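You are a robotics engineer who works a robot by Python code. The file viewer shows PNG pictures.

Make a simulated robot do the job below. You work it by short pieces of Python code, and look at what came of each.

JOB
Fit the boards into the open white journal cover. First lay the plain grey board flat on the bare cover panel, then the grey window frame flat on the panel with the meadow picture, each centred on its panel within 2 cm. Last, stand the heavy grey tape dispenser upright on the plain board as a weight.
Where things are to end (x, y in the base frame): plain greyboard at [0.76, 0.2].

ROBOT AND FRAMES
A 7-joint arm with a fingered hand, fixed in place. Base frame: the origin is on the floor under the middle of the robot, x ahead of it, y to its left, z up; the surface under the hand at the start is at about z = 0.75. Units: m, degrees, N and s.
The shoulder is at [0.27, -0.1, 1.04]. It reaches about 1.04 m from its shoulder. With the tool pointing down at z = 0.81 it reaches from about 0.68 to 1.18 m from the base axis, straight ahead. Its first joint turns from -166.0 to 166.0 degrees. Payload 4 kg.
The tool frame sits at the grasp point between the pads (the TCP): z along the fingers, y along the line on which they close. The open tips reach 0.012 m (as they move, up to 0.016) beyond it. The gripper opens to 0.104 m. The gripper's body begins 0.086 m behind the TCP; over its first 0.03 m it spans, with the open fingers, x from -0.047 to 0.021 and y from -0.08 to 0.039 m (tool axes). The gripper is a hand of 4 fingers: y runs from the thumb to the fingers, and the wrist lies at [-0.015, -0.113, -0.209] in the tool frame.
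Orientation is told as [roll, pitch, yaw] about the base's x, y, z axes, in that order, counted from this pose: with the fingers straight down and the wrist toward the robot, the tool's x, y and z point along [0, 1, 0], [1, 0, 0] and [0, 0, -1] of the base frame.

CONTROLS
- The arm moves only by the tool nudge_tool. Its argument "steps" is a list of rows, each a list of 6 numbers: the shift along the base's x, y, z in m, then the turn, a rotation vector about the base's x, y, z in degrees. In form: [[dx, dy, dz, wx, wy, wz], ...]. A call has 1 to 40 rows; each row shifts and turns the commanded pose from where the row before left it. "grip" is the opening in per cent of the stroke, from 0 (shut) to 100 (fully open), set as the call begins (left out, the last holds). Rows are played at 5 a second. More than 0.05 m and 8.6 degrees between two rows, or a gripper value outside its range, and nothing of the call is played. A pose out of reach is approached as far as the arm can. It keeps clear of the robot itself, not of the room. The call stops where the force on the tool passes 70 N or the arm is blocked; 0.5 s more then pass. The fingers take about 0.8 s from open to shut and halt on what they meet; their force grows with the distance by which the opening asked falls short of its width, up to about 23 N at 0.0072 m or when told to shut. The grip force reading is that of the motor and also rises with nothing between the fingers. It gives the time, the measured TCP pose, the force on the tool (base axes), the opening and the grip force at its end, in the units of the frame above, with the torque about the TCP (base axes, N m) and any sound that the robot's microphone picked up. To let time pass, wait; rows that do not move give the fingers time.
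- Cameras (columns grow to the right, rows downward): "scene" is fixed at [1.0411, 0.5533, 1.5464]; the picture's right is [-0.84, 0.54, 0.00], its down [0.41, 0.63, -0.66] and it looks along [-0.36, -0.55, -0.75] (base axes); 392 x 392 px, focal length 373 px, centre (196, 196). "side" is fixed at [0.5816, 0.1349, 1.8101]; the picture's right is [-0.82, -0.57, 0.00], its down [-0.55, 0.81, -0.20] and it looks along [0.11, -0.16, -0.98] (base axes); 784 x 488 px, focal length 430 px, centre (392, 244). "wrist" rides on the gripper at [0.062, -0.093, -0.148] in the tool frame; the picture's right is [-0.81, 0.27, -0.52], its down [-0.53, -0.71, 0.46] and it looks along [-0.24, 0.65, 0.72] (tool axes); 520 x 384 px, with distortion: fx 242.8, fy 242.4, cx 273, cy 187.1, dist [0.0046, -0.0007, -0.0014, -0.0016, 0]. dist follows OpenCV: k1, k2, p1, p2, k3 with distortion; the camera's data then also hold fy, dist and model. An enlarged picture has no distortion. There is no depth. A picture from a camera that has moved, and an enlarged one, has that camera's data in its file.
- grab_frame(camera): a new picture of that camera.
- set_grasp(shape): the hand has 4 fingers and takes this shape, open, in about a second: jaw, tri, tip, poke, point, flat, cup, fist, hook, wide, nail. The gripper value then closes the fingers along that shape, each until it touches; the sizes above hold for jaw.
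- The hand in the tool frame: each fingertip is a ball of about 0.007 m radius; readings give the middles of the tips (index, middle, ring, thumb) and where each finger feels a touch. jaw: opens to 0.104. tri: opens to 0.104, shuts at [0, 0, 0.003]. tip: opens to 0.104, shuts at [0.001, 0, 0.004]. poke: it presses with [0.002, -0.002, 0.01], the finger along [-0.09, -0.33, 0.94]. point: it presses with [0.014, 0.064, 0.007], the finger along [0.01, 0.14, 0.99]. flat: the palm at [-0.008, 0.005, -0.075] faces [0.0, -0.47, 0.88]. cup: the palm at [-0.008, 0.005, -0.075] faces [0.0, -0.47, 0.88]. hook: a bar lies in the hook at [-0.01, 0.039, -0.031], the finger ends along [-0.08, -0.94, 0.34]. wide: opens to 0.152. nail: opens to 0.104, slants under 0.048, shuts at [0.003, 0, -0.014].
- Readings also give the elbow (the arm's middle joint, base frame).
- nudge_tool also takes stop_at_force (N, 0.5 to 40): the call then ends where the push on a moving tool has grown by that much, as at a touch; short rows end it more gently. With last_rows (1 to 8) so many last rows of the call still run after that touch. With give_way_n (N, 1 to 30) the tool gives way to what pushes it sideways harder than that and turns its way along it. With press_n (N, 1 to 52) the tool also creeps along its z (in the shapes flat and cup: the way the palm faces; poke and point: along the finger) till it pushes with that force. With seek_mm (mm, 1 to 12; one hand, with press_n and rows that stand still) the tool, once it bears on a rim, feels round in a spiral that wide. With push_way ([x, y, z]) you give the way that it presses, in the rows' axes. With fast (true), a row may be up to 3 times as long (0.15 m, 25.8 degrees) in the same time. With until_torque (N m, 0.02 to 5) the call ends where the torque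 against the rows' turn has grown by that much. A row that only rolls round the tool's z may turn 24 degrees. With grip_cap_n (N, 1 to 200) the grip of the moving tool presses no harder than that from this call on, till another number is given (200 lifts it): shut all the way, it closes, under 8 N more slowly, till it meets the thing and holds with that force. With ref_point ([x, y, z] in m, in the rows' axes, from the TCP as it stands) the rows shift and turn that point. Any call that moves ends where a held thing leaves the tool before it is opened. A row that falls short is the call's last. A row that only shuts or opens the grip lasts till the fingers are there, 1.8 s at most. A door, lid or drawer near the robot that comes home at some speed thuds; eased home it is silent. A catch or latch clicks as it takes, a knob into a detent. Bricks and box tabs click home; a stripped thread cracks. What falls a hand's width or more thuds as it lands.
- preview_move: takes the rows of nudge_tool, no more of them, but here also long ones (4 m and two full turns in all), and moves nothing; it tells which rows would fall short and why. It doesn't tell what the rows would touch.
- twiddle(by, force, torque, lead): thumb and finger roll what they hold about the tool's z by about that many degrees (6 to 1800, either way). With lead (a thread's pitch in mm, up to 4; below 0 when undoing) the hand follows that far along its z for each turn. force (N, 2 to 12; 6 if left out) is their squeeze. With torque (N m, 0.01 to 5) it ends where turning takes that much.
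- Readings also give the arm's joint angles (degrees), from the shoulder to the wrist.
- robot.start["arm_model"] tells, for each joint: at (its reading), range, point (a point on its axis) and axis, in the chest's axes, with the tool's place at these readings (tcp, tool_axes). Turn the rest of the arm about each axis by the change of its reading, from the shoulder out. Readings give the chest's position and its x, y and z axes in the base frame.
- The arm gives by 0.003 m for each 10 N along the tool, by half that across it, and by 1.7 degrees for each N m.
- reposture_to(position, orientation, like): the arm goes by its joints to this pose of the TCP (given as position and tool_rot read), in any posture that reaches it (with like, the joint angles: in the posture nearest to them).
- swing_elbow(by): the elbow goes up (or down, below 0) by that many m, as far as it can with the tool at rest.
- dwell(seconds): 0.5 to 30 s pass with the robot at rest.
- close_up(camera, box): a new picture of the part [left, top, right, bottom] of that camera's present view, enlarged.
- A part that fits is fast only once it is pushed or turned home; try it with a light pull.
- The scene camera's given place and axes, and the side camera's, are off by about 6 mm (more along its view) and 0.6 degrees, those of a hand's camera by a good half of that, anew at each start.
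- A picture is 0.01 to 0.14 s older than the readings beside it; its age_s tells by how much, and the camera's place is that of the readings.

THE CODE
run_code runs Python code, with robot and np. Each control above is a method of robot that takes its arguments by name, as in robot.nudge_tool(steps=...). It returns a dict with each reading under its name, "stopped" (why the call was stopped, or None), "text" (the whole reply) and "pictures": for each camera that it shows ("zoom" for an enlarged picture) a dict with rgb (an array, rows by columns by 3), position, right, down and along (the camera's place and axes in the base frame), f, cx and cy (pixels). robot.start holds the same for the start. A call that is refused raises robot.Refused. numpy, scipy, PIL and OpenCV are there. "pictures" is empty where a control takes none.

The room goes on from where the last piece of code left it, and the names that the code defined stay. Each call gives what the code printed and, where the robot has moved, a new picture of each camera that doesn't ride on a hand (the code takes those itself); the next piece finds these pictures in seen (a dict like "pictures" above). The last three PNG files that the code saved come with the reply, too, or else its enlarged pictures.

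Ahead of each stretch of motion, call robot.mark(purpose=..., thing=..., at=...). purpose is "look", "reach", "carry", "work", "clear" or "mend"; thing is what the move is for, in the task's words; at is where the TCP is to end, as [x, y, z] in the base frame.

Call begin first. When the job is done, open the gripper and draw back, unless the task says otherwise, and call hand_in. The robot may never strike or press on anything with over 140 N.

Request:
begin()

```text
The code runs in /workdir/runs/start0.
t: 0.0
position: [0.5437, -0.4998, 0.923]
tool_rot: [0.1, 0.1, 0.1]
force: [0.9, -0.8, 0.2]
ft_torque: [-0.02, 0.02, -0.03]
width: 0.1036
grasp_force: 0.1
shape: jaw
fingertips: [[0.006, 0.0578, 0.0034], [-0.0108, 0.0601, 0.004], [-0.0276, 0.059, 0.0001], [-0.0005, -0.0591, 0.0013]]
joint angles: [69.9, 21.7, 1.0, 123.4, 63.1, 38.6, -121.4]
elbow: [0.3385, -0.2826, 1.4211]
chest position: [0.2723, -0.0018, 1.0392]
chest axes: [[1.0, -0.0002, -0.0014], [0.0002, 1.0, 0.0018], [0.0014, -0.0018, 1.0]]
at 0 s; pictures: scene, side
```

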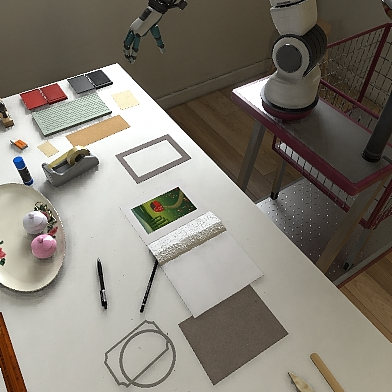

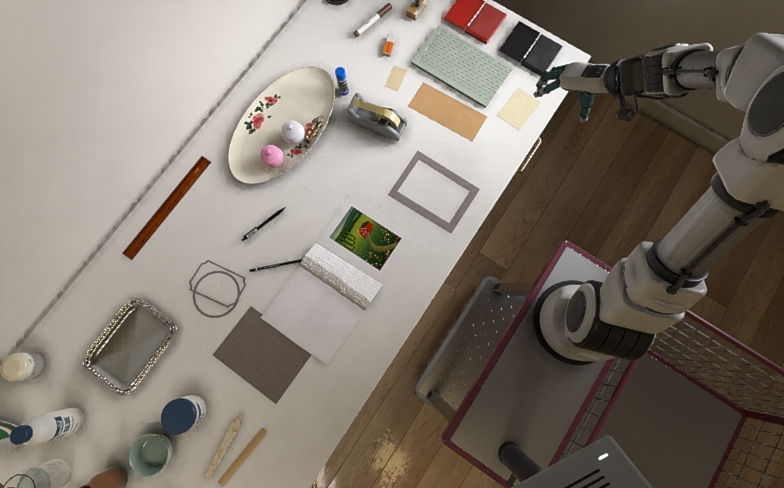

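```python
import numpy as np, cv2
from PIL import Image
print(robot.start.keys())
print(robot.start['arm_model'])
for k,p in robot.start['pictures'].items():
    print(k,{a:b for a,b in p.items() if a!='rgb'})
z1=robot.close_up(camera='side',box=[200,180,420,410])
print(z1['text'])
z2=robot.close_up(camera='side',box=[330,80,500,250])
z3=robot.close_up(camera='scene',box=[110,170,310,390])
for i,z in enumerate([z1,z2,z3]):
    p=z['pictures']['zoom']
    print({a:b for a,b in p.items() if a!='rgb'},p['rgb'].shape)
    Image.fromarray(p['rgb']).save(f'z{i}.png')
```

```text
dict_keys(['stopped', 'text', 't', 'position', 'tool_rot', 'force', 'ft_torque', 'width', 'grasp_force', 'shape', 'fingertips', 'joint angles', 'elbow', 'chest position', 'chest axes', 'pictures', 'arm_model'])
{'at': [69.9, 21.65, 0.99, 123.36, 63.11, 38.63, -121.41], 'range': [[-164.0, 164.0], [-84.0, 118.0], [-147.0, 147.0], [2.0, 147.0], [-164.0, 164.0], [-115.0, 115.0], [-172.0, 172.0]], 'point': [[-0.0013, -0.0984, -0.1427], [-0.0015, -0.0981, 0.0012], [0.0145, -0.142, 0.1196], [0.0652, -0.2791, 0.381], [0.1023, -0.374, 0.3056], [0.1564, -0.5108, 0.0965], [0.1986, -0.511, 0.0406]], 'axis': [[0.0014, -0.0018, -1.0], [0.9391, 0.3437, 0.0007], [0.1255, -0.3448, 0.9303], [0.9334, 0.3588, 0.0071], [0.2118, -0.5349, -0.818], [0.6806, -0.52, 0.5162], [0.6033, -0.0021, -0.7975]], 'slides': [False, False, False, False, False, False, False], 'tcp': [0.2703, -0.4963, -0.1126], 'tool_axes': [[0.0001, 1.0, -0.0025], [1.0, -0.0001, 0.0019], [0.0019, -0.0025, -1.0]]}
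scene {'position': array([1.0411, 0.5533, 1.5464]), 'right': array([-0.8407,  0.5414,  0.    ]), 'down': array([ 0.4068,  0.6317, -0.6599]), 'along': array([-0.3573, -0.5548, -0.7513]), 'f': 372.7, 'cx': 196.0, 'cy': 196.0, 'age_s': 0.028}
wrist {'position': array([ 0.4513, -0.4387,  1.0706]), 'right': array([ 0.2758, -0.8117,  0.5148]), 'down': array([-0.7139, -0.5316, -0.4558]), 'along': array([ 0.6436, -0.2418, -0.7261]), 'f': 242.8, 'cx': 273.0, 'cy': 187.1, 'fy': 242.4, 'dist': array([ 0.0046, -0.0007, -0.0014, -0.0016,  0.    ]), 'model': 'radial', 'age_s': 0.042}
side {'position': array([0.5816, 0.1349, 1.8101]), 'right': array([-0.8245, -0.5659,  0.    ]), 'down': array([-0.5546,  0.808 , -0.1986]), 'along': array([ 0.1124, -0.1638, -0.9801]), 'f': 430.2, 'cx': 392.0, 'cy': 244.0, 'age_s': 0.048}
2.12 times; it has an f, cx and cy of its own
{'position': array([0.5816, 0.1349, 1.8101]), 'right': array([-0.8245, -0.5659,  0.    ]), 'down': array([-0.5546,  0.808 , -0.1986]), 'along': array([ 0.1124, -0.1638, -0.9801]), 'f': 912.8, 'cx': 566.0, 'cy': 135.8, 'age_s': 0.048} (488, 784, 3)
{'position': array([0.5816, 0.1349, 1.8101]), 'right': array([-0.8245, -0.5659,  0.    ]), 'down': array([-0.5546,  0.808 , -0.1986]), 'along': array([ 0.1124, -0.1638, -0.9801]), 'f': 1234.9, 'cx': 326.0, 'cy': 470.8, 'age_s': 0.048} (488, 784, 3)
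{'position': array([1.0411, 0.5533, 1.5464]), 'right': array([-0.8407,  0.5414,  0.    ]), 'down': array([ 0.4068,  0.6317, -0.6599]), 'along': array([-0.3573, -0.5548, -0.7513]), 'f': 664.1, 'cx': 171.1, 'cy': 46.3, 'age_s': 0.028} (392, 392, 3)
at 0 s; pictures: z0.png, z1.png, z2.png
```

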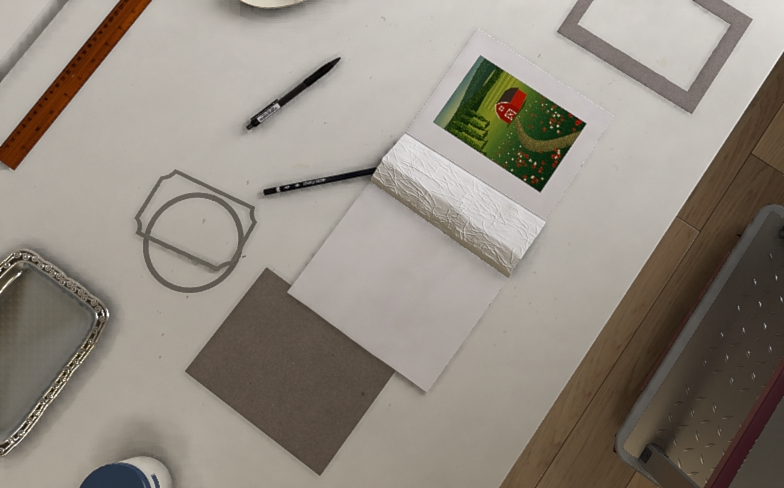

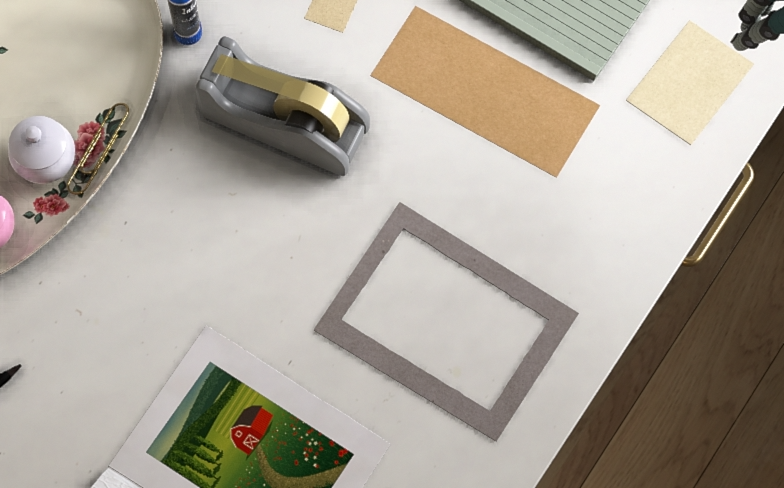

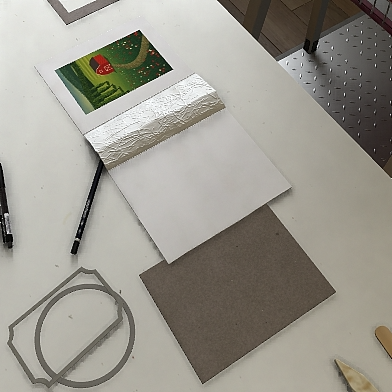

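```python
def zoom(cam,box,name,scale=1):
    z=robot.close_up(camera=cam,box=box)
    p=z['pictures']['zoom']
    im=p['rgb']
    if scale!=1: im=cv2.resize(im,None,fx=scale,fy=scale,interpolation=cv2.INTER_CUBIC)
    Image.fromarray(im).save(name)
    print(name,p['f'],p['cx'],p['cy'],p['rgb'].shape)
    return p
A=zoom('side',[200,290,360,410],'a.png',1.5)
B=zoom('scene',[165,260,300,395],'b.png',2.5)
C=zoom('scene',[115,175,245,305],'c.png',2.5)
```

```text
a.png 1749.5 847.5 -187.1 (488, 784, 3)
Traceback (most recent call last):
  File "code2", line 10, in <module>
    B=zoom('scene',[165,260,300,395],'b.png',2.5)
  File "code2", line 2, in zoom
    z=robot.close_up(camera=cam,box=box)
Refused: 395 is not a number from 0 to 392
at 0 s; pictures: a.png
```

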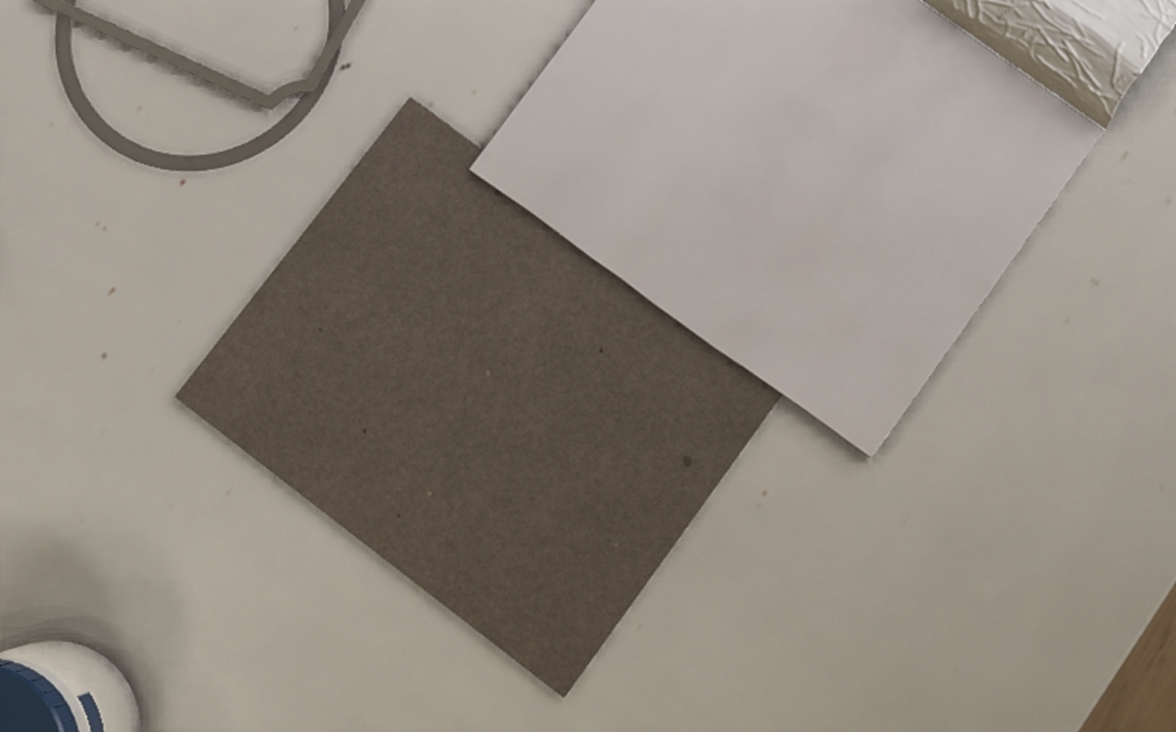

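```python
B=zoom('scene',[165,257,300,392],'b.png',2.5)
C=zoom('scene',[115,175,245,305],'c.png',2.5)
D=zoom('scene',[30,110,200,200],'d.png',2.5)
```

```text
b.png 1082.2 90.0 -177.1 (392, 392, 3)
c.png 1123.8 244.2 63.3 (392, 392, 3)
d.png 859.4 382.8 290.5 (392, 392, 3)
at 0 s; pictures: b.png, c.png, d.png
```

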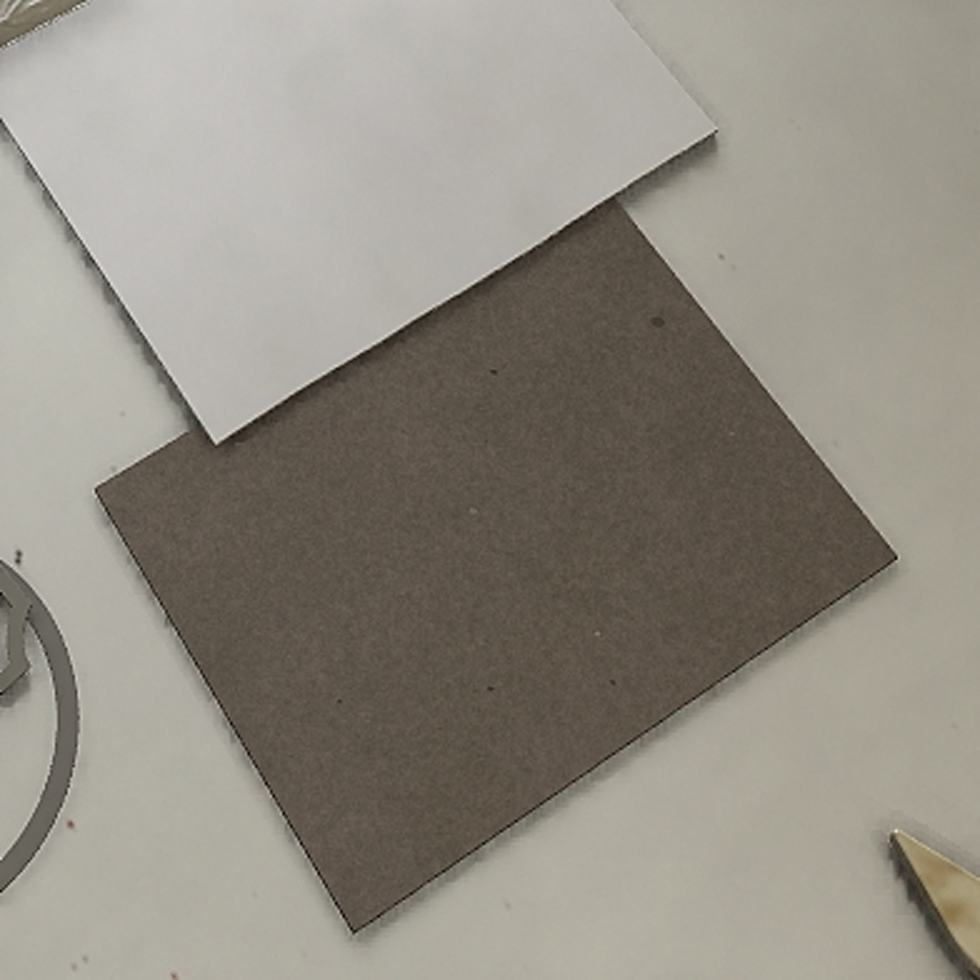

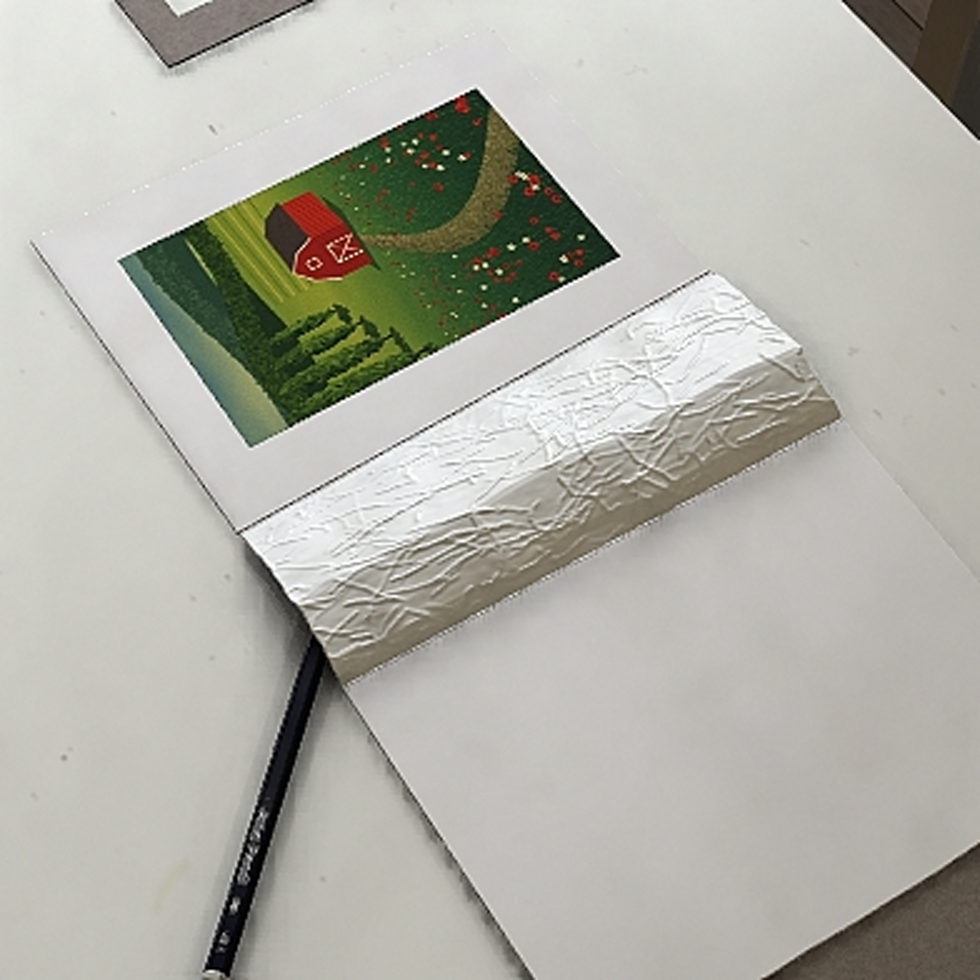

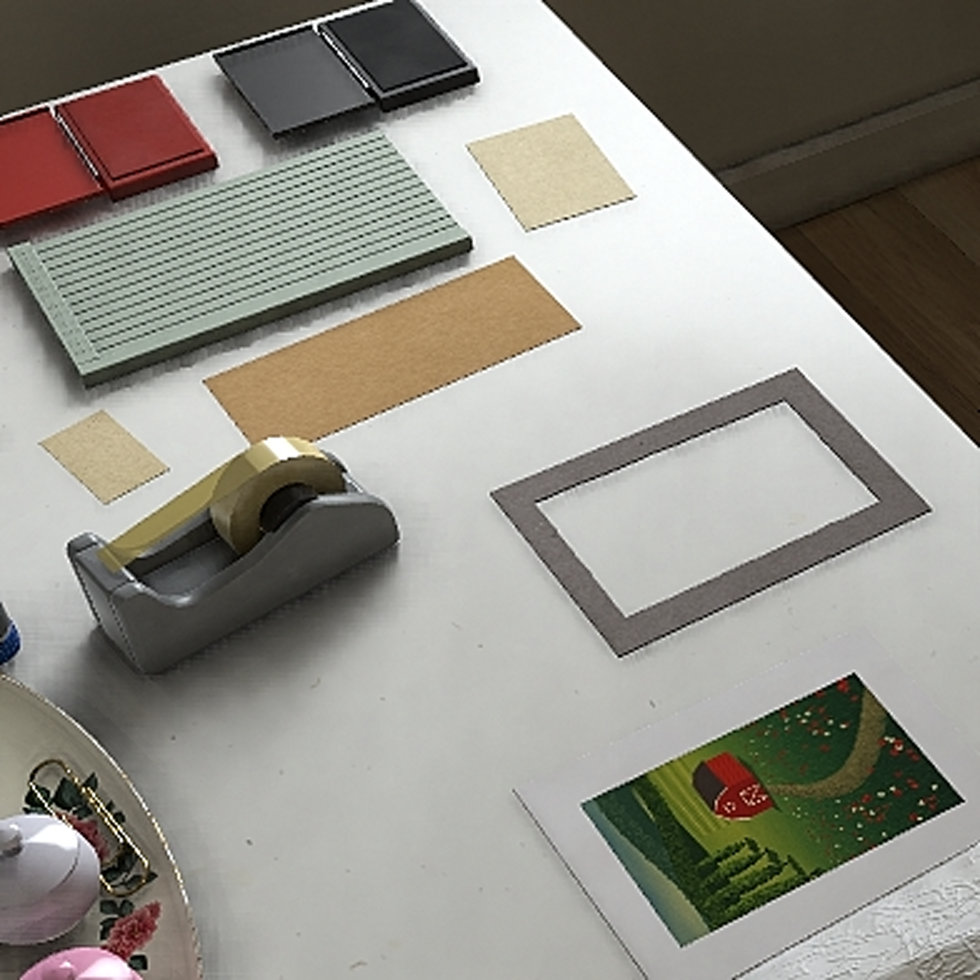

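```python
def ray(p,u,v):
    d=p['along']+p['right']*(u-p['cx'])/p['f']+p['down']*(v-p['cy'])/p.get('fy',p['f'])
    return d/np.linalg.norm(d)
def onz(p,u,v,z):
    d=ray(p,u,v); return p['position']+d*(z-p['position'][2])/d[2]
def tri(*obs):
    M=np.zeros((3,3));b=np.zeros(3)
    for p,u,v in obs:
        d=ray(p,u,v);Q=np.eye(3)-np.outer(d,d);M+=Q;b+=Q@p['position']
    x=np.linalg.solve(M,b)
    e=[np.linalg.norm(np.cross(x-p['position'],ray(p,u,v))) for p,u,v in obs]
    return x,e
def proj(p,X):
    d=np.array(X)-p['position']; z=d@p['along']
    return np.array([p['cx']+p['f']*(d@p['right'])/z,p['cy']+p.get('fy',p['f'])*(d@p['down'])/z])
np.set_printoptions(precision=4,suppress=True)
Z0=z1['pictures']['zoom'];Z1=z2['pictures']['zoom']
pts={'board far-right':((A,411/1.5,97/1.5),(B,95/2.5,489/2.5)),
'board far-left':((A,176/1.5,397/1.5),(B,353/2.5,931/2.5)),
'board near-left':((A,564/1.5,696/1.5),(B,897/2.5,557/2.5)),
'cover far-left':((A,470/1.5,170/1.5),(B,217/2.5,443/2.5)),
'cover near-left':((A,872/1.5,457/1.5),(B,717/2.5,130/2.5)),
'cover near-spineL':((A,1106/1.5,128/1.5),(C,841/2.5,417/2.5)),
'cover far-spineL':((Z0,372,180),(C,345/2.5,684/2.5)),
'cover far-spineR':((Z0,407,133),(C,241/2.5,533/2.5)),
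'cover near-spineR':((Z0,545,223),(C,711/2.5,270/2.5)),
'cover far-right':((Z1,207,326),(C,31/2.5,241/2.5)),
'pic1':((Z0,481,55),(C,118/2.5,260/2.5)),
'pic2':((Z0,587,123),(C,476/2.5,88/2.5)),
'pic3':((Z0,541,193),(C,621/2.5,256/2.5)),
'pic4':((Z0,433,122),(C,250/2.5,447/2.5)),
'fr1':((Z1,400,202),(D,491/2.5,494/2.5)),
'fr2':((Z1,578,314),(D,796/2.5,368/2.5)),
'fr3':((Z1,497,440),(D,931/2.5,510/2.5)),
'fr4':((Z1,314,329),(D,619/2.5,656/2.5)),
'fi1':((Z1,404,229),(D,535/2.5,502/2.5)),
'fi2':((Z1,548,319),(D,786/2.5,400/2.5)),
'fi3':((Z1,491,411),(D,880/2.5,499/2.5)),
'fi4':((Z1,342,320),(D,627/2.5,618/2.5)),
'kraft1':((Z1,371,76),(D,250/2.5,445/2.5)),
'kraft2':((Z1,557,177),(D,581/2.5,327/2.5)),
'kraft3':((Z1,599,105),(D,514/2.5,256/2.5)),
}
for k,o in pts.items():
    x,e=tri(*o); print(k,x,np.round(e,4),onz(*o[0],0.752),onz(*o[1],0.752))
```

```text
board far-right [0.8972 0.272  0.7757] [0.0066 0.0066] [0.8993 0.2796 0.752 ] [0.8976 0.2584 0.752 ]
board far-left [0.9008 0.4111 0.7766] [0.0076 0.0076] [0.903  0.4232 0.752 ] [0.9018 0.4009 0.752 ]
board near-left [0.7126 0.4136 0.773 ] [0.0077 0.0077] [0.7103 0.4254 0.752 ] [0.7092 0.4041 0.752 ]
cover far-left [0.8603 0.2806 0.778 ] [0.0068 0.0068] [0.8621 0.289  0.752 ] [0.8591 0.2662 0.752 ]
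cover near-left [0.6684 0.2789 0.7741] [0.0073 0.0073] [0.6653 0.2875 0.752 ] [0.663  0.2657 0.752 ]
cover near-spineL [0.6663 0.1277 0.7732] [0.0067 0.0067] [0.6632 0.1324 0.752 ] [0.6608 0.1109 0.752 ]
cover far-spineL [0.8591 0.1266 0.7736] [0.0056 0.0056] [0.8604 0.1302 0.752 ] [0.8579 0.1104 0.752 ]
cover far-spineR [0.8595 0.0591 0.7732] [0.0063 0.0063] [0.86   0.0618 0.752 ] [0.8589 0.0406 0.752 ]
cover near-spineR [0.6683 0.0535 0.776 ] [0.0076 0.0076] [0.6646 0.057  0.752 ] [0.6619 0.0319 0.752 ]
cover far-right [ 0.8648 -0.0899  0.7748] [0.0063 0.0063] [ 0.8657 -0.0907  0.752 ] [ 0.8639 -0.1145  0.752 ]
pic1 [ 0.8428 -0.0655  0.7749] [0.006 0.006] [ 0.8435 -0.0659  0.752 ] [ 0.8411 -0.0891  0.752 ]
pic2 [ 0.6934 -0.0686  0.7743] [0.006 0.006] [ 0.6912 -0.0688  0.752 ] [ 0.6873 -0.0916  0.752 ]
pic3 [0.6911 0.0284 0.7734] [0.0065 0.0065] [0.6884 0.0308 0.752 ] [0.6858 0.0087 0.752 ]
pic4 [0.8416 0.0318 0.7756] [0.0061 0.0061] [0.8425 0.0336 0.752 ] [0.8397 0.0108 0.752 ]
fr1 [ 0.7892 -0.2819  0.7746] [0.0055 0.0055] [ 0.7891 -0.287   0.752 ] [ 0.7853 -0.3118  0.752 ]
fr2 [ 0.602  -0.2834  0.7755] [0.0063 0.0063] [ 0.5977 -0.2883  0.752 ] [ 0.5925 -0.3147  0.752 ]
fr3 [ 0.5987 -0.1484  0.7721] [0.0058 0.0058] [ 0.5947 -0.1497  0.752 ] [ 0.591  -0.1716  0.752 ]
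fr4 [ 0.7853 -0.1406  0.7745] [0.0057 0.0057] [ 0.7851 -0.1426  0.752 ] [ 0.7816 -0.1659  0.752 ]
fi1 [ 0.7722 -0.2627  0.7752] [0.006 0.006] [ 0.7715 -0.2673  0.752 ] [ 0.768  -0.2931  0.752 ]
fi2 [ 0.6206 -0.2642  0.7748] [0.0053 0.0053] [ 0.6174 -0.2691  0.752 ] [ 0.6114 -0.2932  0.752 ]
fi3 [ 0.6176 -0.1671  0.7745] [0.0067 0.0067] [ 0.6133 -0.1688  0.752 ] [ 0.6096 -0.1939  0.752 ]
fi4 [ 0.7699 -0.1615  0.7745] [0.006 0.006] [ 0.7692 -0.1638  0.752 ] [ 0.766  -0.1877  0.752 ]
kraft1 [ 0.881 -0.367  0.787] [0.0109 0.0109] [ 0.8813 -0.3762  0.752 ] [ 0.8811 -0.4212  0.752 ]
kraft2 [ 0.6865 -0.3826  0.7742] [0.0062 0.0062] [ 0.6838 -0.389   0.752 ] [ 0.68   -0.4158  0.752 ]
kraft3 [ 0.6917 -0.4619  0.7765] [0.0054 0.0054] [ 0.69   -0.4718  0.752 ] [ 0.6837 -0.5001  0.752 ]
at 0 s; pictures: none, as the robot has not moved
```

```python
W0=robot.grab_frame(camera='wrist')['pictures']['wrist']
Image.fromarray(cv2.resize(W0['rgb'],None,fx=2,fy=2,interpolation=cv2.INTER_CUBIC)).save('w0.png')
print({a:b for a,b in W0.items() if a!='rgb'})
S0=robot.start['pictures']['side'];SC0=robot.start['pictures']['scene']
def topdown(p,z,x0,x1,y0,y1,res=0.001,grid=0.05):
    # picture: up=+x, left=+y
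    xs=np.arange(x1,x0,-res);ys=np.arange(y1,y0,-res)
    X,Y=np.meshgrid(xs,ys,indexing='ij')
    d=np.stack([X,Y,np.full_like(X,z)],-1)-p['position']
    zz=d@p['along'];a=(d@p['right'])/zz;b=(d@p['down'])/zz
    if 'dist' in p and p['dist'] is not None:
        k1,k2,p1,p2,k3=p['dist'];r2=a*a+b*b;s=1+k1*r2+k2*r2**2+k3*r2**3
        a,b=a*s+2*p1*a*b+p2*(r2+2*a*a),b*s+p1*(r2+2*b*b)+2*p2*a*b
    u=p['cx']+p['f']*a-0.5;v=p['cy']+p.get('fy',p['f'])*b-0.5
    u[zz<=0]=-10
    im=cv2.remap(p['rgb'],u.astype('f4'),v.astype('f4'),cv2.INTER_CUBIC)
    if grid:
        ov=im.copy()
        for x in np.arange(np.ceil(x0/grid)*grid,x1,grid):
            r=int(round((x1-x)/res));cv2.line(ov,(0,r),(im.shape[1],r),(0,0,255),1);cv2.putText(im,f'{x:.2f}',(2,r-2),0,0.4,(255,0,0),1);cv2.putText(ov,f'{x:.2f}',(2,r-2),0,0.4,(255,0,0),1)
        for y in np.arange(np.ceil(y0/grid)*grid,y1,grid):
            c=int(round((y1-y)/res));cv2.line(ov,(c,0),(c,im.shape[0]),(0,0,255),1);cv2.putText(im,f'{y:.2f}',(c+2,12),0,0.4,(255,0,0),1);cv2.putText(ov,f'{y:.2f}',(c+2,12),0,0.4,(255,0,0),1)
        im=cv2.addWeighted(im,0.75,ov,0.25,0)
    return im
Image.fromarray(topdown(S0,0.76,0.1,1.2,-0.75,0.8,0.0012,0.1)).save('top.png')
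H=zoom('side',[510,30,660,140],'h.png',1.5)
```

```text
{'position': array([ 0.4513, -0.4387,  1.0706]), 'right': array([ 0.2758, -0.8117,  0.5148]), 'down': array([-0.7139, -0.5316, -0.4558]), 'along': array([ 0.6436, -0.2418, -0.7261]), 'f': 242.8, 'cx': 273.0, 'cy': 187.1, 'fy': 242.4, 'dist': array([ 0.0046, -0.0007, -0.0014, -0.0016,  0.    ]), 'model': 'radial', 'age_s': 0.042}
h.png 1908.5 -464.2 949.4 (488, 784, 3)
at 0 s; pictures: w0.png, top.png, h.png
```

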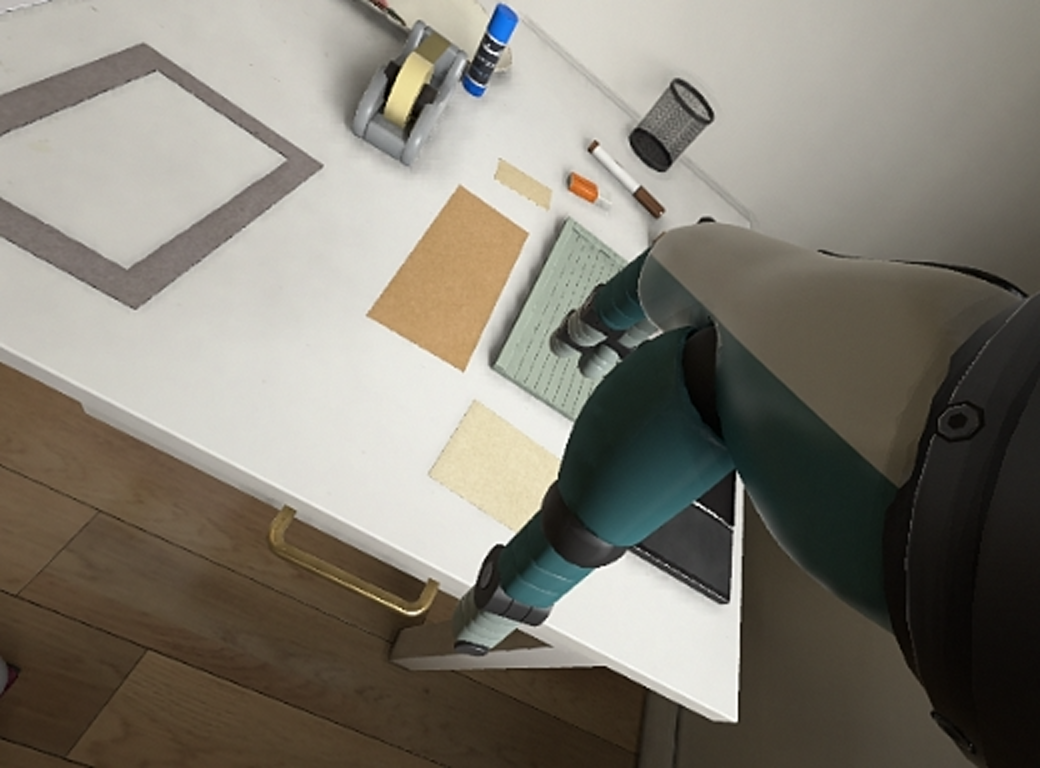

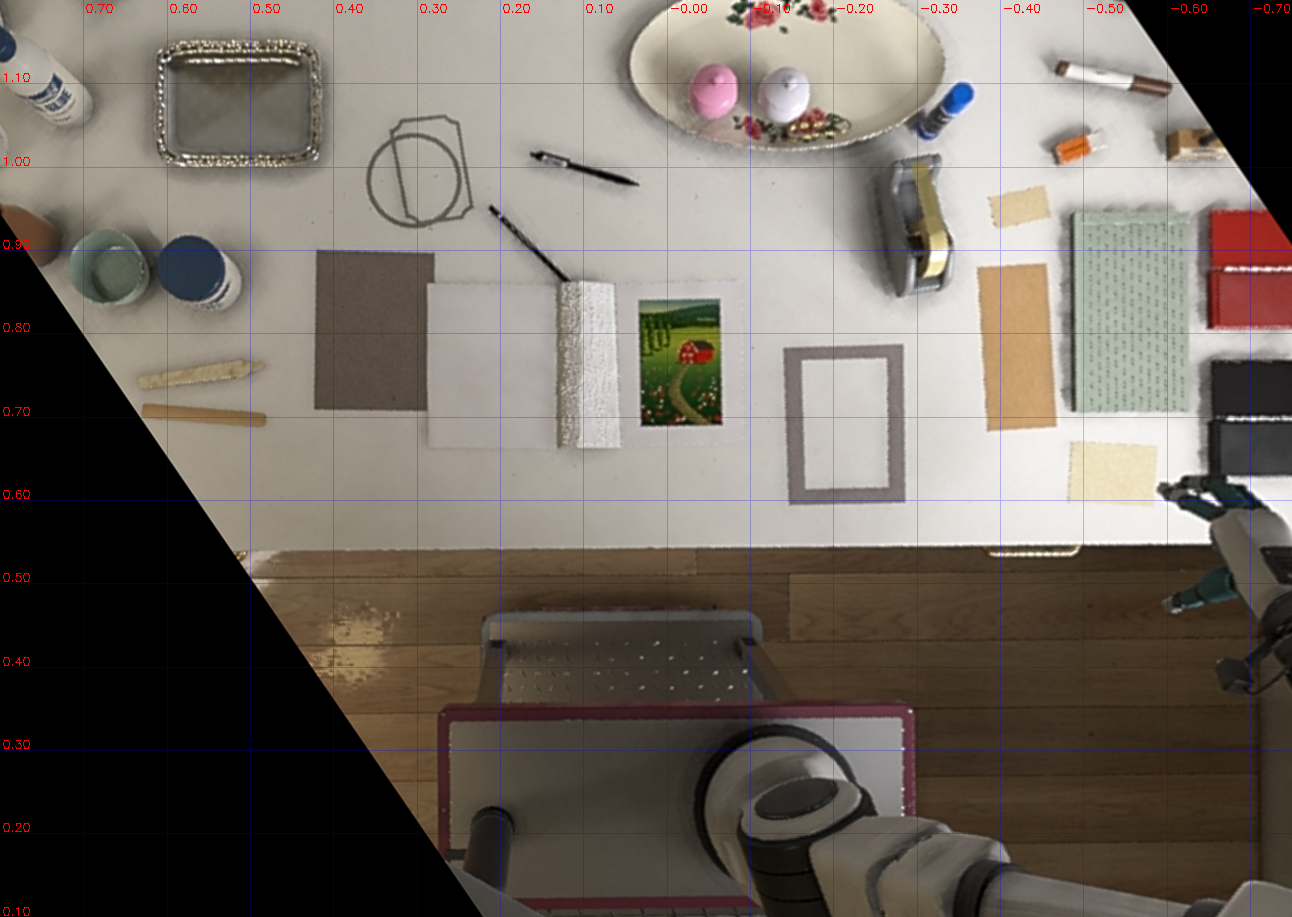

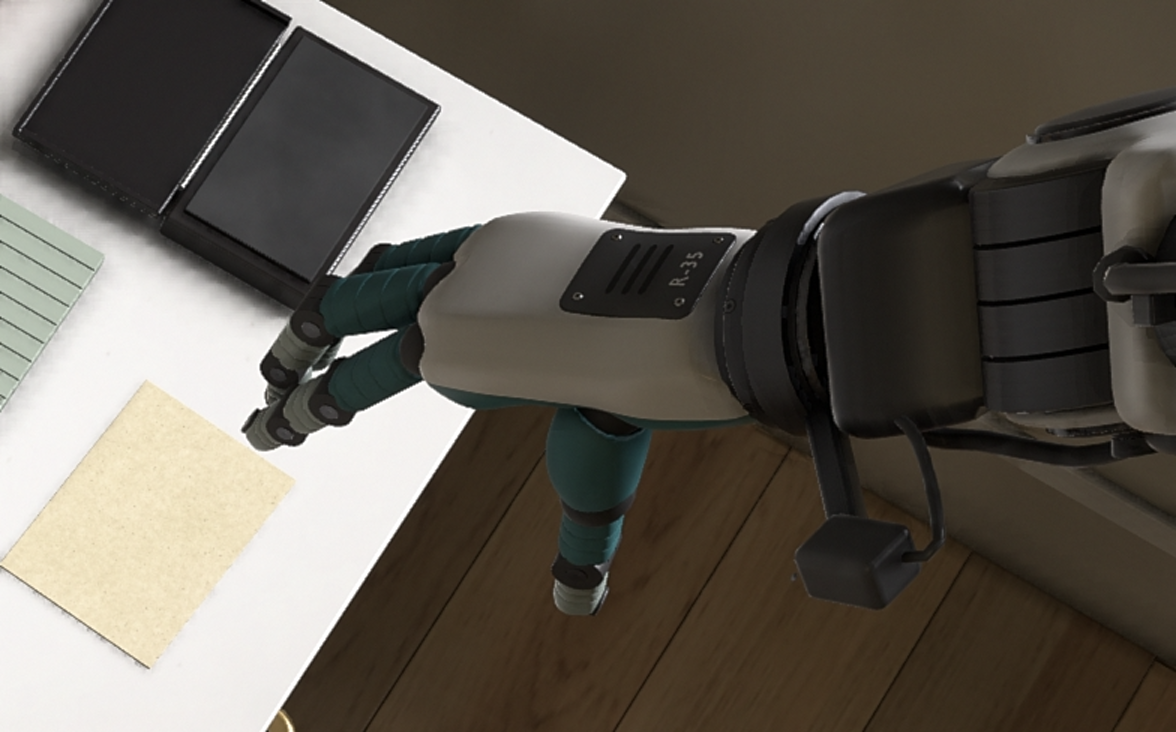

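```python
H2=zoom('scene',[105,0,190,85],'h2.png',2.2)
E=zoom('scene',[220,0,392,300],'e.png',2.5)
F=zoom('side',[400,220,784,488],'f.png',1.5)
```

```text
h2.png 1718.8 419.7 903.9 (392, 392, 3)
e.png 487.0 135.9 256.1 (392, 392, 3)
f.png 783.4 70.2 43.7 (488, 784, 3)
at 0 s; pictures: h2.png, e.png, f.png
```

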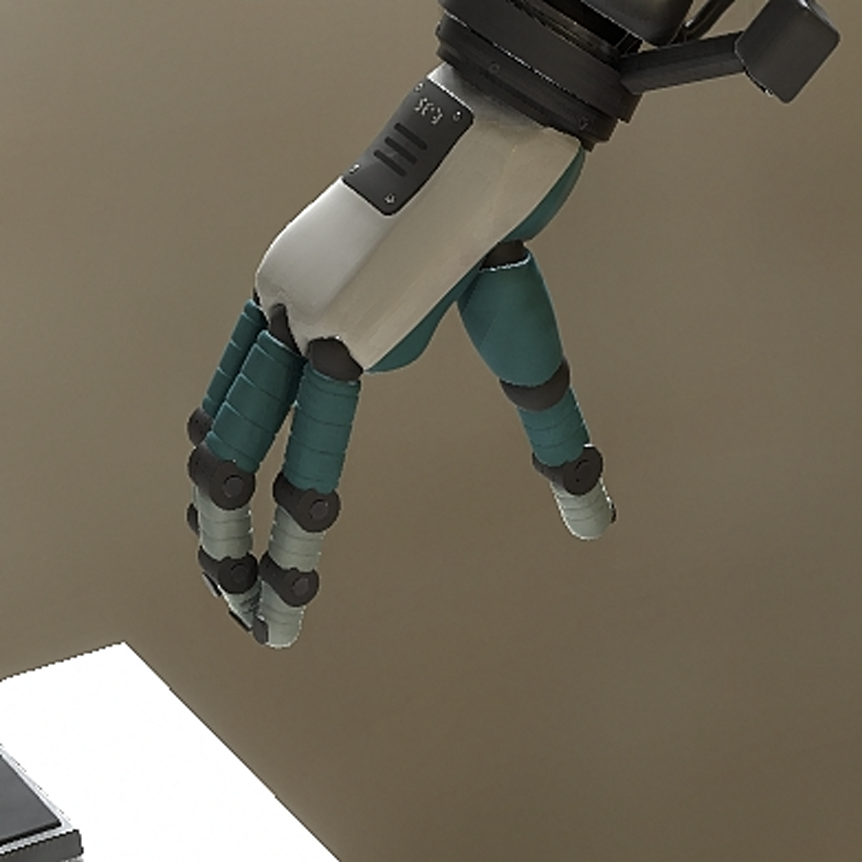

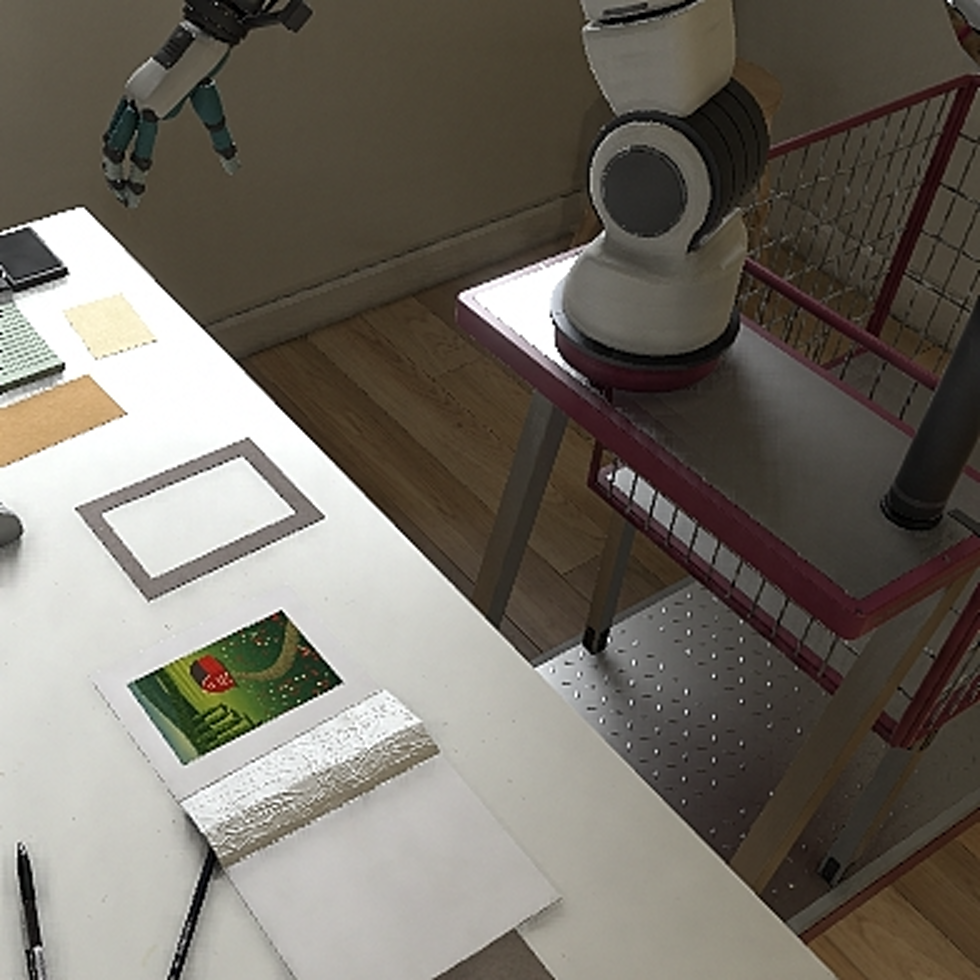

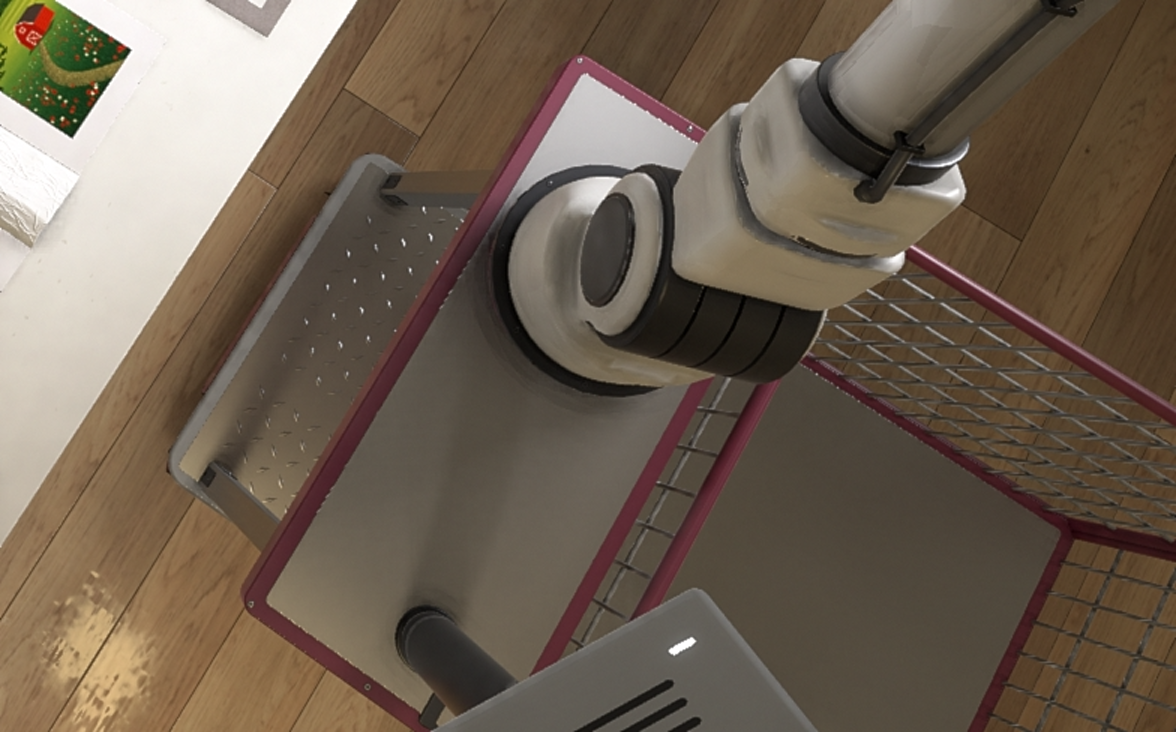

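```python
from scipy.optimize import least_squares
from scipy.spatial.transform import Rotation as Rot
R0=np.array([[0,1,0],[1,0,0],[0,0,-1.]]).T
def toolR(rpy): return Rot.from_euler('xyz',rpy,degrees=True).as_matrix()@R0
def nrm(p,u,v):
    a=(u-p['cx'])/p['f'];b=(v-p['cy'])/p.get('fy',p['f'])
    if p.get('dist') is not None:
        q=cv2.undistortPoints(np.array([[[a,b]]]),np.eye(3),np.array(p['dist']))[0,0];a,b=q
    return np.array([a,b])
def camR(p):
    M=np.stack([p['right'],p['down'],p['along']],1);U,_,Vt=np.linalg.svd(M);return U@Vt
def which(p):
    if np.allclose(p['position'],S0['position']): return 'side'
    if np.allclose(p['position'],SC0['position']): return 'scene'
    return 'wrist'
P={k:list(v) for k,v in pts.items()}
P['kraft1']=[(Z1,371,76)]
P['kraft4']=[(Z1,415,7),(D,203/2.5,380/2.5)]
P['cardFL']=[(Z1,627,99),(D,527/2.5,229/2.5),(H,1/1.5,567/1.5)]
P['cardNL']=[(Z1,691,145),(D,637/2.5,197/2.5),(H,150/1.5,668/1.5)]
P['cardFR']=[(Z1,690,20),(D,466/2.5,144/2.5),(H,147/1.5,380/1.5)]
P['cardNR']=[(D,572/2.5,114/2.5),(H,295/1.5,482/1.5)]
P['tcorner']=[(H,627/1.5,176/1.5),(H2,125/2.2,642/2.2)]
for k,(u,v) in dict(fr1=(322,166),fr2=(136,308),fr4=(143,43),fi1=(287,159),fi2=(127,270),fi4=(157,70),kraft1=(461,184),kraft2=(367,315),kraft3=(463,371),kraft4=(528,234),cardFL=(474,399),cardNL=(429,473),tcorner=(738,712)).items():
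    P[k].append((W0,u/2,v/2))
hts={k:(0.002 if k[:2] in('fr','fi','bo','pi') else 0.003 if k.startswith('cover') else 0) for k in P}
hts['cover far-left']=hts['cover near-left']=0.005
Rt=toolR(robot.start['tool_rot']);p0=np.array(robot.start['position']);ft=np.array(robot.start['fingertips'])
known=[(p0+Rt@ft[3],H2,585/2.2,515/2.2),(p0+Rt@ft[0],H2,281/2.2,625/2.2),(p0+Rt@ft[3],H,580/1.5,594/1.5),(p0+Rt@ft[0],H,265/1.5,430/1.5)]
def corrected(p,cx):
    w=which(p);c=cx[w];R=camR(p)
    if w=='wrist':
        return p['position']+R@c[:3],R@Rot.from_rotvec(c[3:]).as_matrix()
    return p['position']+R@c[:3],R@Rot.from_rotvec(c[3:]).as_matrix()
def BA(P,hts,known,zprior=(0.75,0.01),extra=None):
    keys=list(P)
    def unpack(x): return dict(side=x[0:6],scene=x[6:12],wrist=x[12:18]),x[18],x[19:].reshape(-1,2)
    obsn={k:[nrm(*o) for o in P[k]] for k in keys}
    def res(x):
        cx,zt,xy=unpack(x);r=[]
        for k,q in zip(keys,xy):
            X=np.array([q[0],q[1],zt+hts[k]])
            for o,n in zip(P[k],obsn[k]):
                c,R=corrected(o[0],cx);d=R.T@(X-c)
                r+=list((d[:2]/d[2]-n)*min(o[0]['f'],1200)/1.0)
        for X,p,u,v in known:
            c,R=corrected(p,cx);d=R.T@(X-c);r+=list((d[:2]/d[2]-nrm(p,u,v))*d[2]/0.0015)
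        for w,s in(('side',1),('scene',1),('wrist',0.55)):
            r+=list(cx[w][:3]/(s*np.array([0.005,0.005,0.009])))+list(cx[w][3:]/np.radians(0.5*s))
        r.append((zt-zprior[0])/zprior[1])
        return np.array(r)
    x0=np.r_[np.zeros(18),0.75,np.concatenate([onz(*P[k][0],0.75)[:2] for k in keys])]
    s=least_squares(res,x0,x_scale=0.001,loss='soft_l1',f_scale=1.5)
    cx,zt,xy=unpack(s.x)
    cov=np.linalg.inv(s.jac.T@s.jac)
    print('cost',s.cost,'zt',zt,'+-',cov[18,18]**.5)
    for w in cx: print(w,cx[w][:3],np.degrees(cx[w][3:]))
    return cx,zt,dict(zip(keys,xy))
CX,ZT,XY=BA(P,hts,known)
for k,v in XY.items(): print(k,v)
def fix(p):
    c,R=corrected(p,CX);q=dict(p);q.update(position=c,right=R[:,0],down=R[:,1],along=R[:,2]);return q
print('stand',tri((fix(F),250/1.5,604/1.5),(fix(E),858/2.5,612/2.5)),tri((fix(F),580/1.5,60/1.5),(fix(E),463/2.5,297/2.5)))
for u,v in [(357,0),(0,548)]: print('edge',onz(fix(F),u/1.5,v/1.5,ZT))
for u,v in [(1079,731),(1176,582)]: print('edge',onz(fix(A),u/1.5,v/1.5,ZT))
```

```text
cost 16.59513093860812 zt 0.7526522114619173 +- 0.002244308811177947
side [0.0037 0.0006 0.0013] [0.3293 0.18   0.3998]
scene [ 0.0016 -0.0007 -0.0045] [-0.4389  0.311   0.0599]
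wrist [ 0.0008  0.0032 -0.0011] [-0.2565  0.0569 -0.1902]
board far-right [0.8976 0.269 ]
board far-left [0.9022 0.4112]
board near-left [0.7101 0.4152]
cover far-left [0.8599 0.2781]
cover near-left [0.6647 0.2782]
cover near-spineL [0.6616 0.1241]
cover far-spineL [0.8577 0.1218]
cover far-spineR [0.8582 0.0529]
cover near-spineR [0.6629 0.0472]
cover far-right [ 0.8626 -0.0999]
pic1 [ 0.8403 -0.0752]
pic2 [ 0.6878 -0.0769]
pic3 [0.6861 0.0224]
pic4 [0.8395 0.0238]
fr1 [ 0.7843 -0.2957]
fr2 [ 0.5934 -0.2957]
fr3 [ 0.5913 -0.1567]
fr4 [ 0.7813 -0.1511]
fi1 [ 0.7671 -0.276 ]
fi2 [ 0.6124 -0.2759]
fi3 [ 0.6099 -0.1765]
fi4 [ 0.7656 -0.1726]
kraft1 [ 0.877  -0.3873]
kraft2 [ 0.6789 -0.398 ]
kraft3 [ 0.6837 -0.4812]
kraft4 [ 0.8816 -0.4707]
cardFL [ 0.6653 -0.5001]
cardNL [ 0.5928 -0.4947]
cardFR [ 0.6587 -0.6042]
cardNR [ 0.5859 -0.5982]
tcorner [ 0.5421 -0.7962]
stand (array([0.3665, 0.2498, 0.8624]), [np.float64(0.00031145259380330545), np.float64(0.00031145259380330165)]) (array([ 0.3651, -0.2554,  0.8592]), [np.float64(0.0004308933232206297), np.float64(0.0004308933232209956)])
edge [ 0.5413 -0.233   0.7527]
edge [0.5408 0.3447 0.7527]
edge [0.5408 0.3163 0.7527]
edge [0.5409 0.2509 0.7527]
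at 0 s; pictures: none, as the robot has not moved
```

```python
AM=robot.start['arm_model'];CP=np.array(robot.start['chest position']);CA=np.array(robot.start['chest axes']).T
q0=np.array(AM['at']);PT=np.array(AM['point']);AX=np.array(AM['axis']);AX/=np.linalg.norm(AX,axis=1)[:,None];RNG=np.array(AM['range'])
def fk(q,full=False):
    R=np.eye(3);t=np.zeros(3);js=[]
    for i in range(7):
        js.append(CP+CA@(R@PT[i]+t))
        Ri=Rot.from_rotvec(AX[i]*np.radians(q[i]-q0[i])).as_matrix()
        t=R@(PT[i]-Ri@PT[i])+t;R=R@Ri
    p=CP+CA@(R@np.array(AM['tcp'])+t);Rt=CA@R@np.array(AM['tool_axes']).T
    return (p,Rt,np.array(js)) if full else (p,Rt)
def ik(p,R,qs,w=0.002):
    def res(q):
        a,b=fk(q);return np.r_[(a-p)*100,Rot.from_matrix(b@R.T).as_rotvec()*20,w*(q-qs),0.004*q[2]]
    s=least_squares(res,np.clip(qs,RNG[:,0]+1,RNG[:,1]-1),bounds=(RNG[:,0],RNG[:,1]))
    a,b=fk(s.x);return s.x,np.linalg.norm(a-p)
def Rz(a): return Rot.from_euler('z',a,degrees=True).as_matrix()
def Ry(a): return Rot.from_euler('y',a,degrees=True).as_matrix()
def Rx(a): return Rot.from_euler('x',a,degrees=True).as_matrix()
def RB(th,yaw=0): return Rz(yaw)@Ry(-(90-th))@Rz(180)@R0   # thumb up, tool pitched th below horizontal
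print(RB(25))
def row(pa,Ra,pb,Rb): return list(np.array(pb)-pa)+list(Rot.from_matrix(Rb@Ra.T).as_rotvec(degrees=True))
def follow(poses,q):
    pa,Ra=fk(q)
    for pb,Rb in poses:
        rv=Rot.from_matrix(Rb@Ra.T).as_rotvec()
        for s in np.linspace(0,1,7)[1:]:
            q,e=ik(pa+(np.array(pb)-pa)*s,Rot.from_rotvec(rv*s).as_matrix()@Ra,q)
        pa,Ra=np.array(pb),Rb
        js=fk(q,True)[2]
        print(np.round(pb,3),np.round(q),round(e,4),'elbow',np.round(js[3],2),'wrist',np.round(js[5],2))
    return q
def prev(poses,p=None,R=None):
    p=np.array(cur['position']) if p is None else p;R=toolR(cur['tool_rot']) if R is None else R
    rows=[]
    for pb,Rb in poses: rows.append([float(v) for v in row(p,R,pb,Rb)]);p,R=np.array(pb),Rb
    r=robot.preview_move(steps=rows);print(r['text']);return r
cur=robot.start
for sg in (1,-1):
    print('sign',sg)
    poses=[([0.75,-0.1,0.93],Rz(sg*60)@R0),([0.82,0.345,0.77],Rz(sg*120)@R0),([0.61,0.37,0.77],Rz(sg*120)@R0),([0.5,0.37,0.85],RB(50)),([0.51,0.37,0.755],RB(20)),([0.68,0.2,0.85],RB(20)),([0.68,0.2,0.77],RB(30)),([0.66,0.2,0.77],RB(70))]
    follow(poses,q0);prev(poses)
```

```text
[[-0.     -0.4226  0.9063]
 [-1.      0.      0.    ]
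 [-0.     -0.9063 -0.4226]]
sign 1
[ 0.75 -0.1   0.93] [  15.   22.    2.  122.   59.   41. -122.] 0.0 elbow [ 0.46 -0.15  1.42] wrist [ 0.71 -0.21  1.14]
[0.82  0.345 0.77 ] [ -30.   64.   -0.   66.   45.   59. -117.] 0.0 elbow [0.62 0.1  1.19] wrist [0.89 0.25 0.98]
[0.61 0.37 0.77] [ -42.   49.    1.  103.   65.   39. -133.] 0.0 elbow [0.53 0.13 1.29] wrist [0.68 0.28 0.98]
[0.5  0.37 0.85] [ -72.   34.   -3.  111.   -2.   34. -109.] 0.0 elbow [0.36 0.16 1.37] wrist [0.45 0.39 1.08]
[0.51  0.37  0.755] [-84.  50.  -5. 114. -72.  31. -31.] 0.0 elbow [0.31 0.25 1.28] wrist [0.35 0.39 0.93]
[0.68 0.2  0.85] [ -52.   32.   -1.  132. -102.   25.  -30.] 0.0 elbow [0.43 0.1  1.38] wrist [0.52 0.22 1.03]
[0.68 0.2  0.77] [ -48.   41.    0.  127. -104.   17.  -30.] 0.0 elbow [0.48 0.13 1.33] wrist [0.56 0.22 0.97]
[0.66 0.2  0.77] [ -32.   44.    6.  109.    9.   41. -151.] 0.0 elbow [0.54 0.07 1.32] wrist [0.7  0.22 1.01]
every row is in reach
fingertips at the last pose, as now bent (base frame): [[0.605, 0.195, 0.749], [0.604, 0.212, 0.748], [0.603, 0.229, 0.751], [0.714, 0.201, 0.79]]
sign -1
[ 0.75 -0.1   0.93] [-33.  20. -24. 127. 126. -34. -63.] 0.0 elbow [ 0.43 -0.01  1.42] wrist [ 0.68 -0.01  1.14]
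[0.82  0.345 0.77 ] [ -42.   89.    5.   12.  164. -114.  -18.] 0.0034 elbow [0.58 0.19 1.01] wrist [0.86 0.45 0.98]
[0.61 0.37 0.77] [-46.  63.  18.  72. 164. -85.   7.] 0.0 elbow [0.53 0.19 1.2 ] wrist [0.65 0.48 0.98]
[0.5  0.37 0.85] [-61.  35.  11. 111. 164. -35.  83.] 0.0 elbow [0.4  0.14 1.37] wrist [0.45 0.39 1.08]
[0.51  0.37  0.755] [-84.  50.  -4. 114. 108. -31. 149.] 0.0 elbow [0.31 0.25 1.28] wrist [0.35 0.39 0.93]
[0.68 0.2  0.85] [-52.  32.  -1. 132.  78. -25. 150.] 0.0 elbow [0.43 0.11 1.38] wrist [0.52 0.22 1.03]
[0.68 0.2  0.77] [-48.  41.   0. 127.  76. -17. 150.] 0.0 elbow [0.48 0.13 1.33] wrist [0.56 0.22 0.97]
[0.66 0.2  0.77] [-15.  47.  29. 109. 164. -42.  51.] 0.0 elbow [0.59 0.   1.3 ] wrist [0.7  0.22 1.01]
would fall short: row 2, 5 (row 2: joint 5, 6 at its end (1 is at the shoulder); short by 0.01 m and 1.0 degrees; another posture of the arm reaches the last pose)
fingertips at the last pose, as now bent (base frame): [[0.605, 0.195, 0.749], [0.604, 0.212, 0.748], [0.603, 0.229, 0.751], [0.714, 0.201, 0.79]]
at 0 s; pictures: scene, side
```

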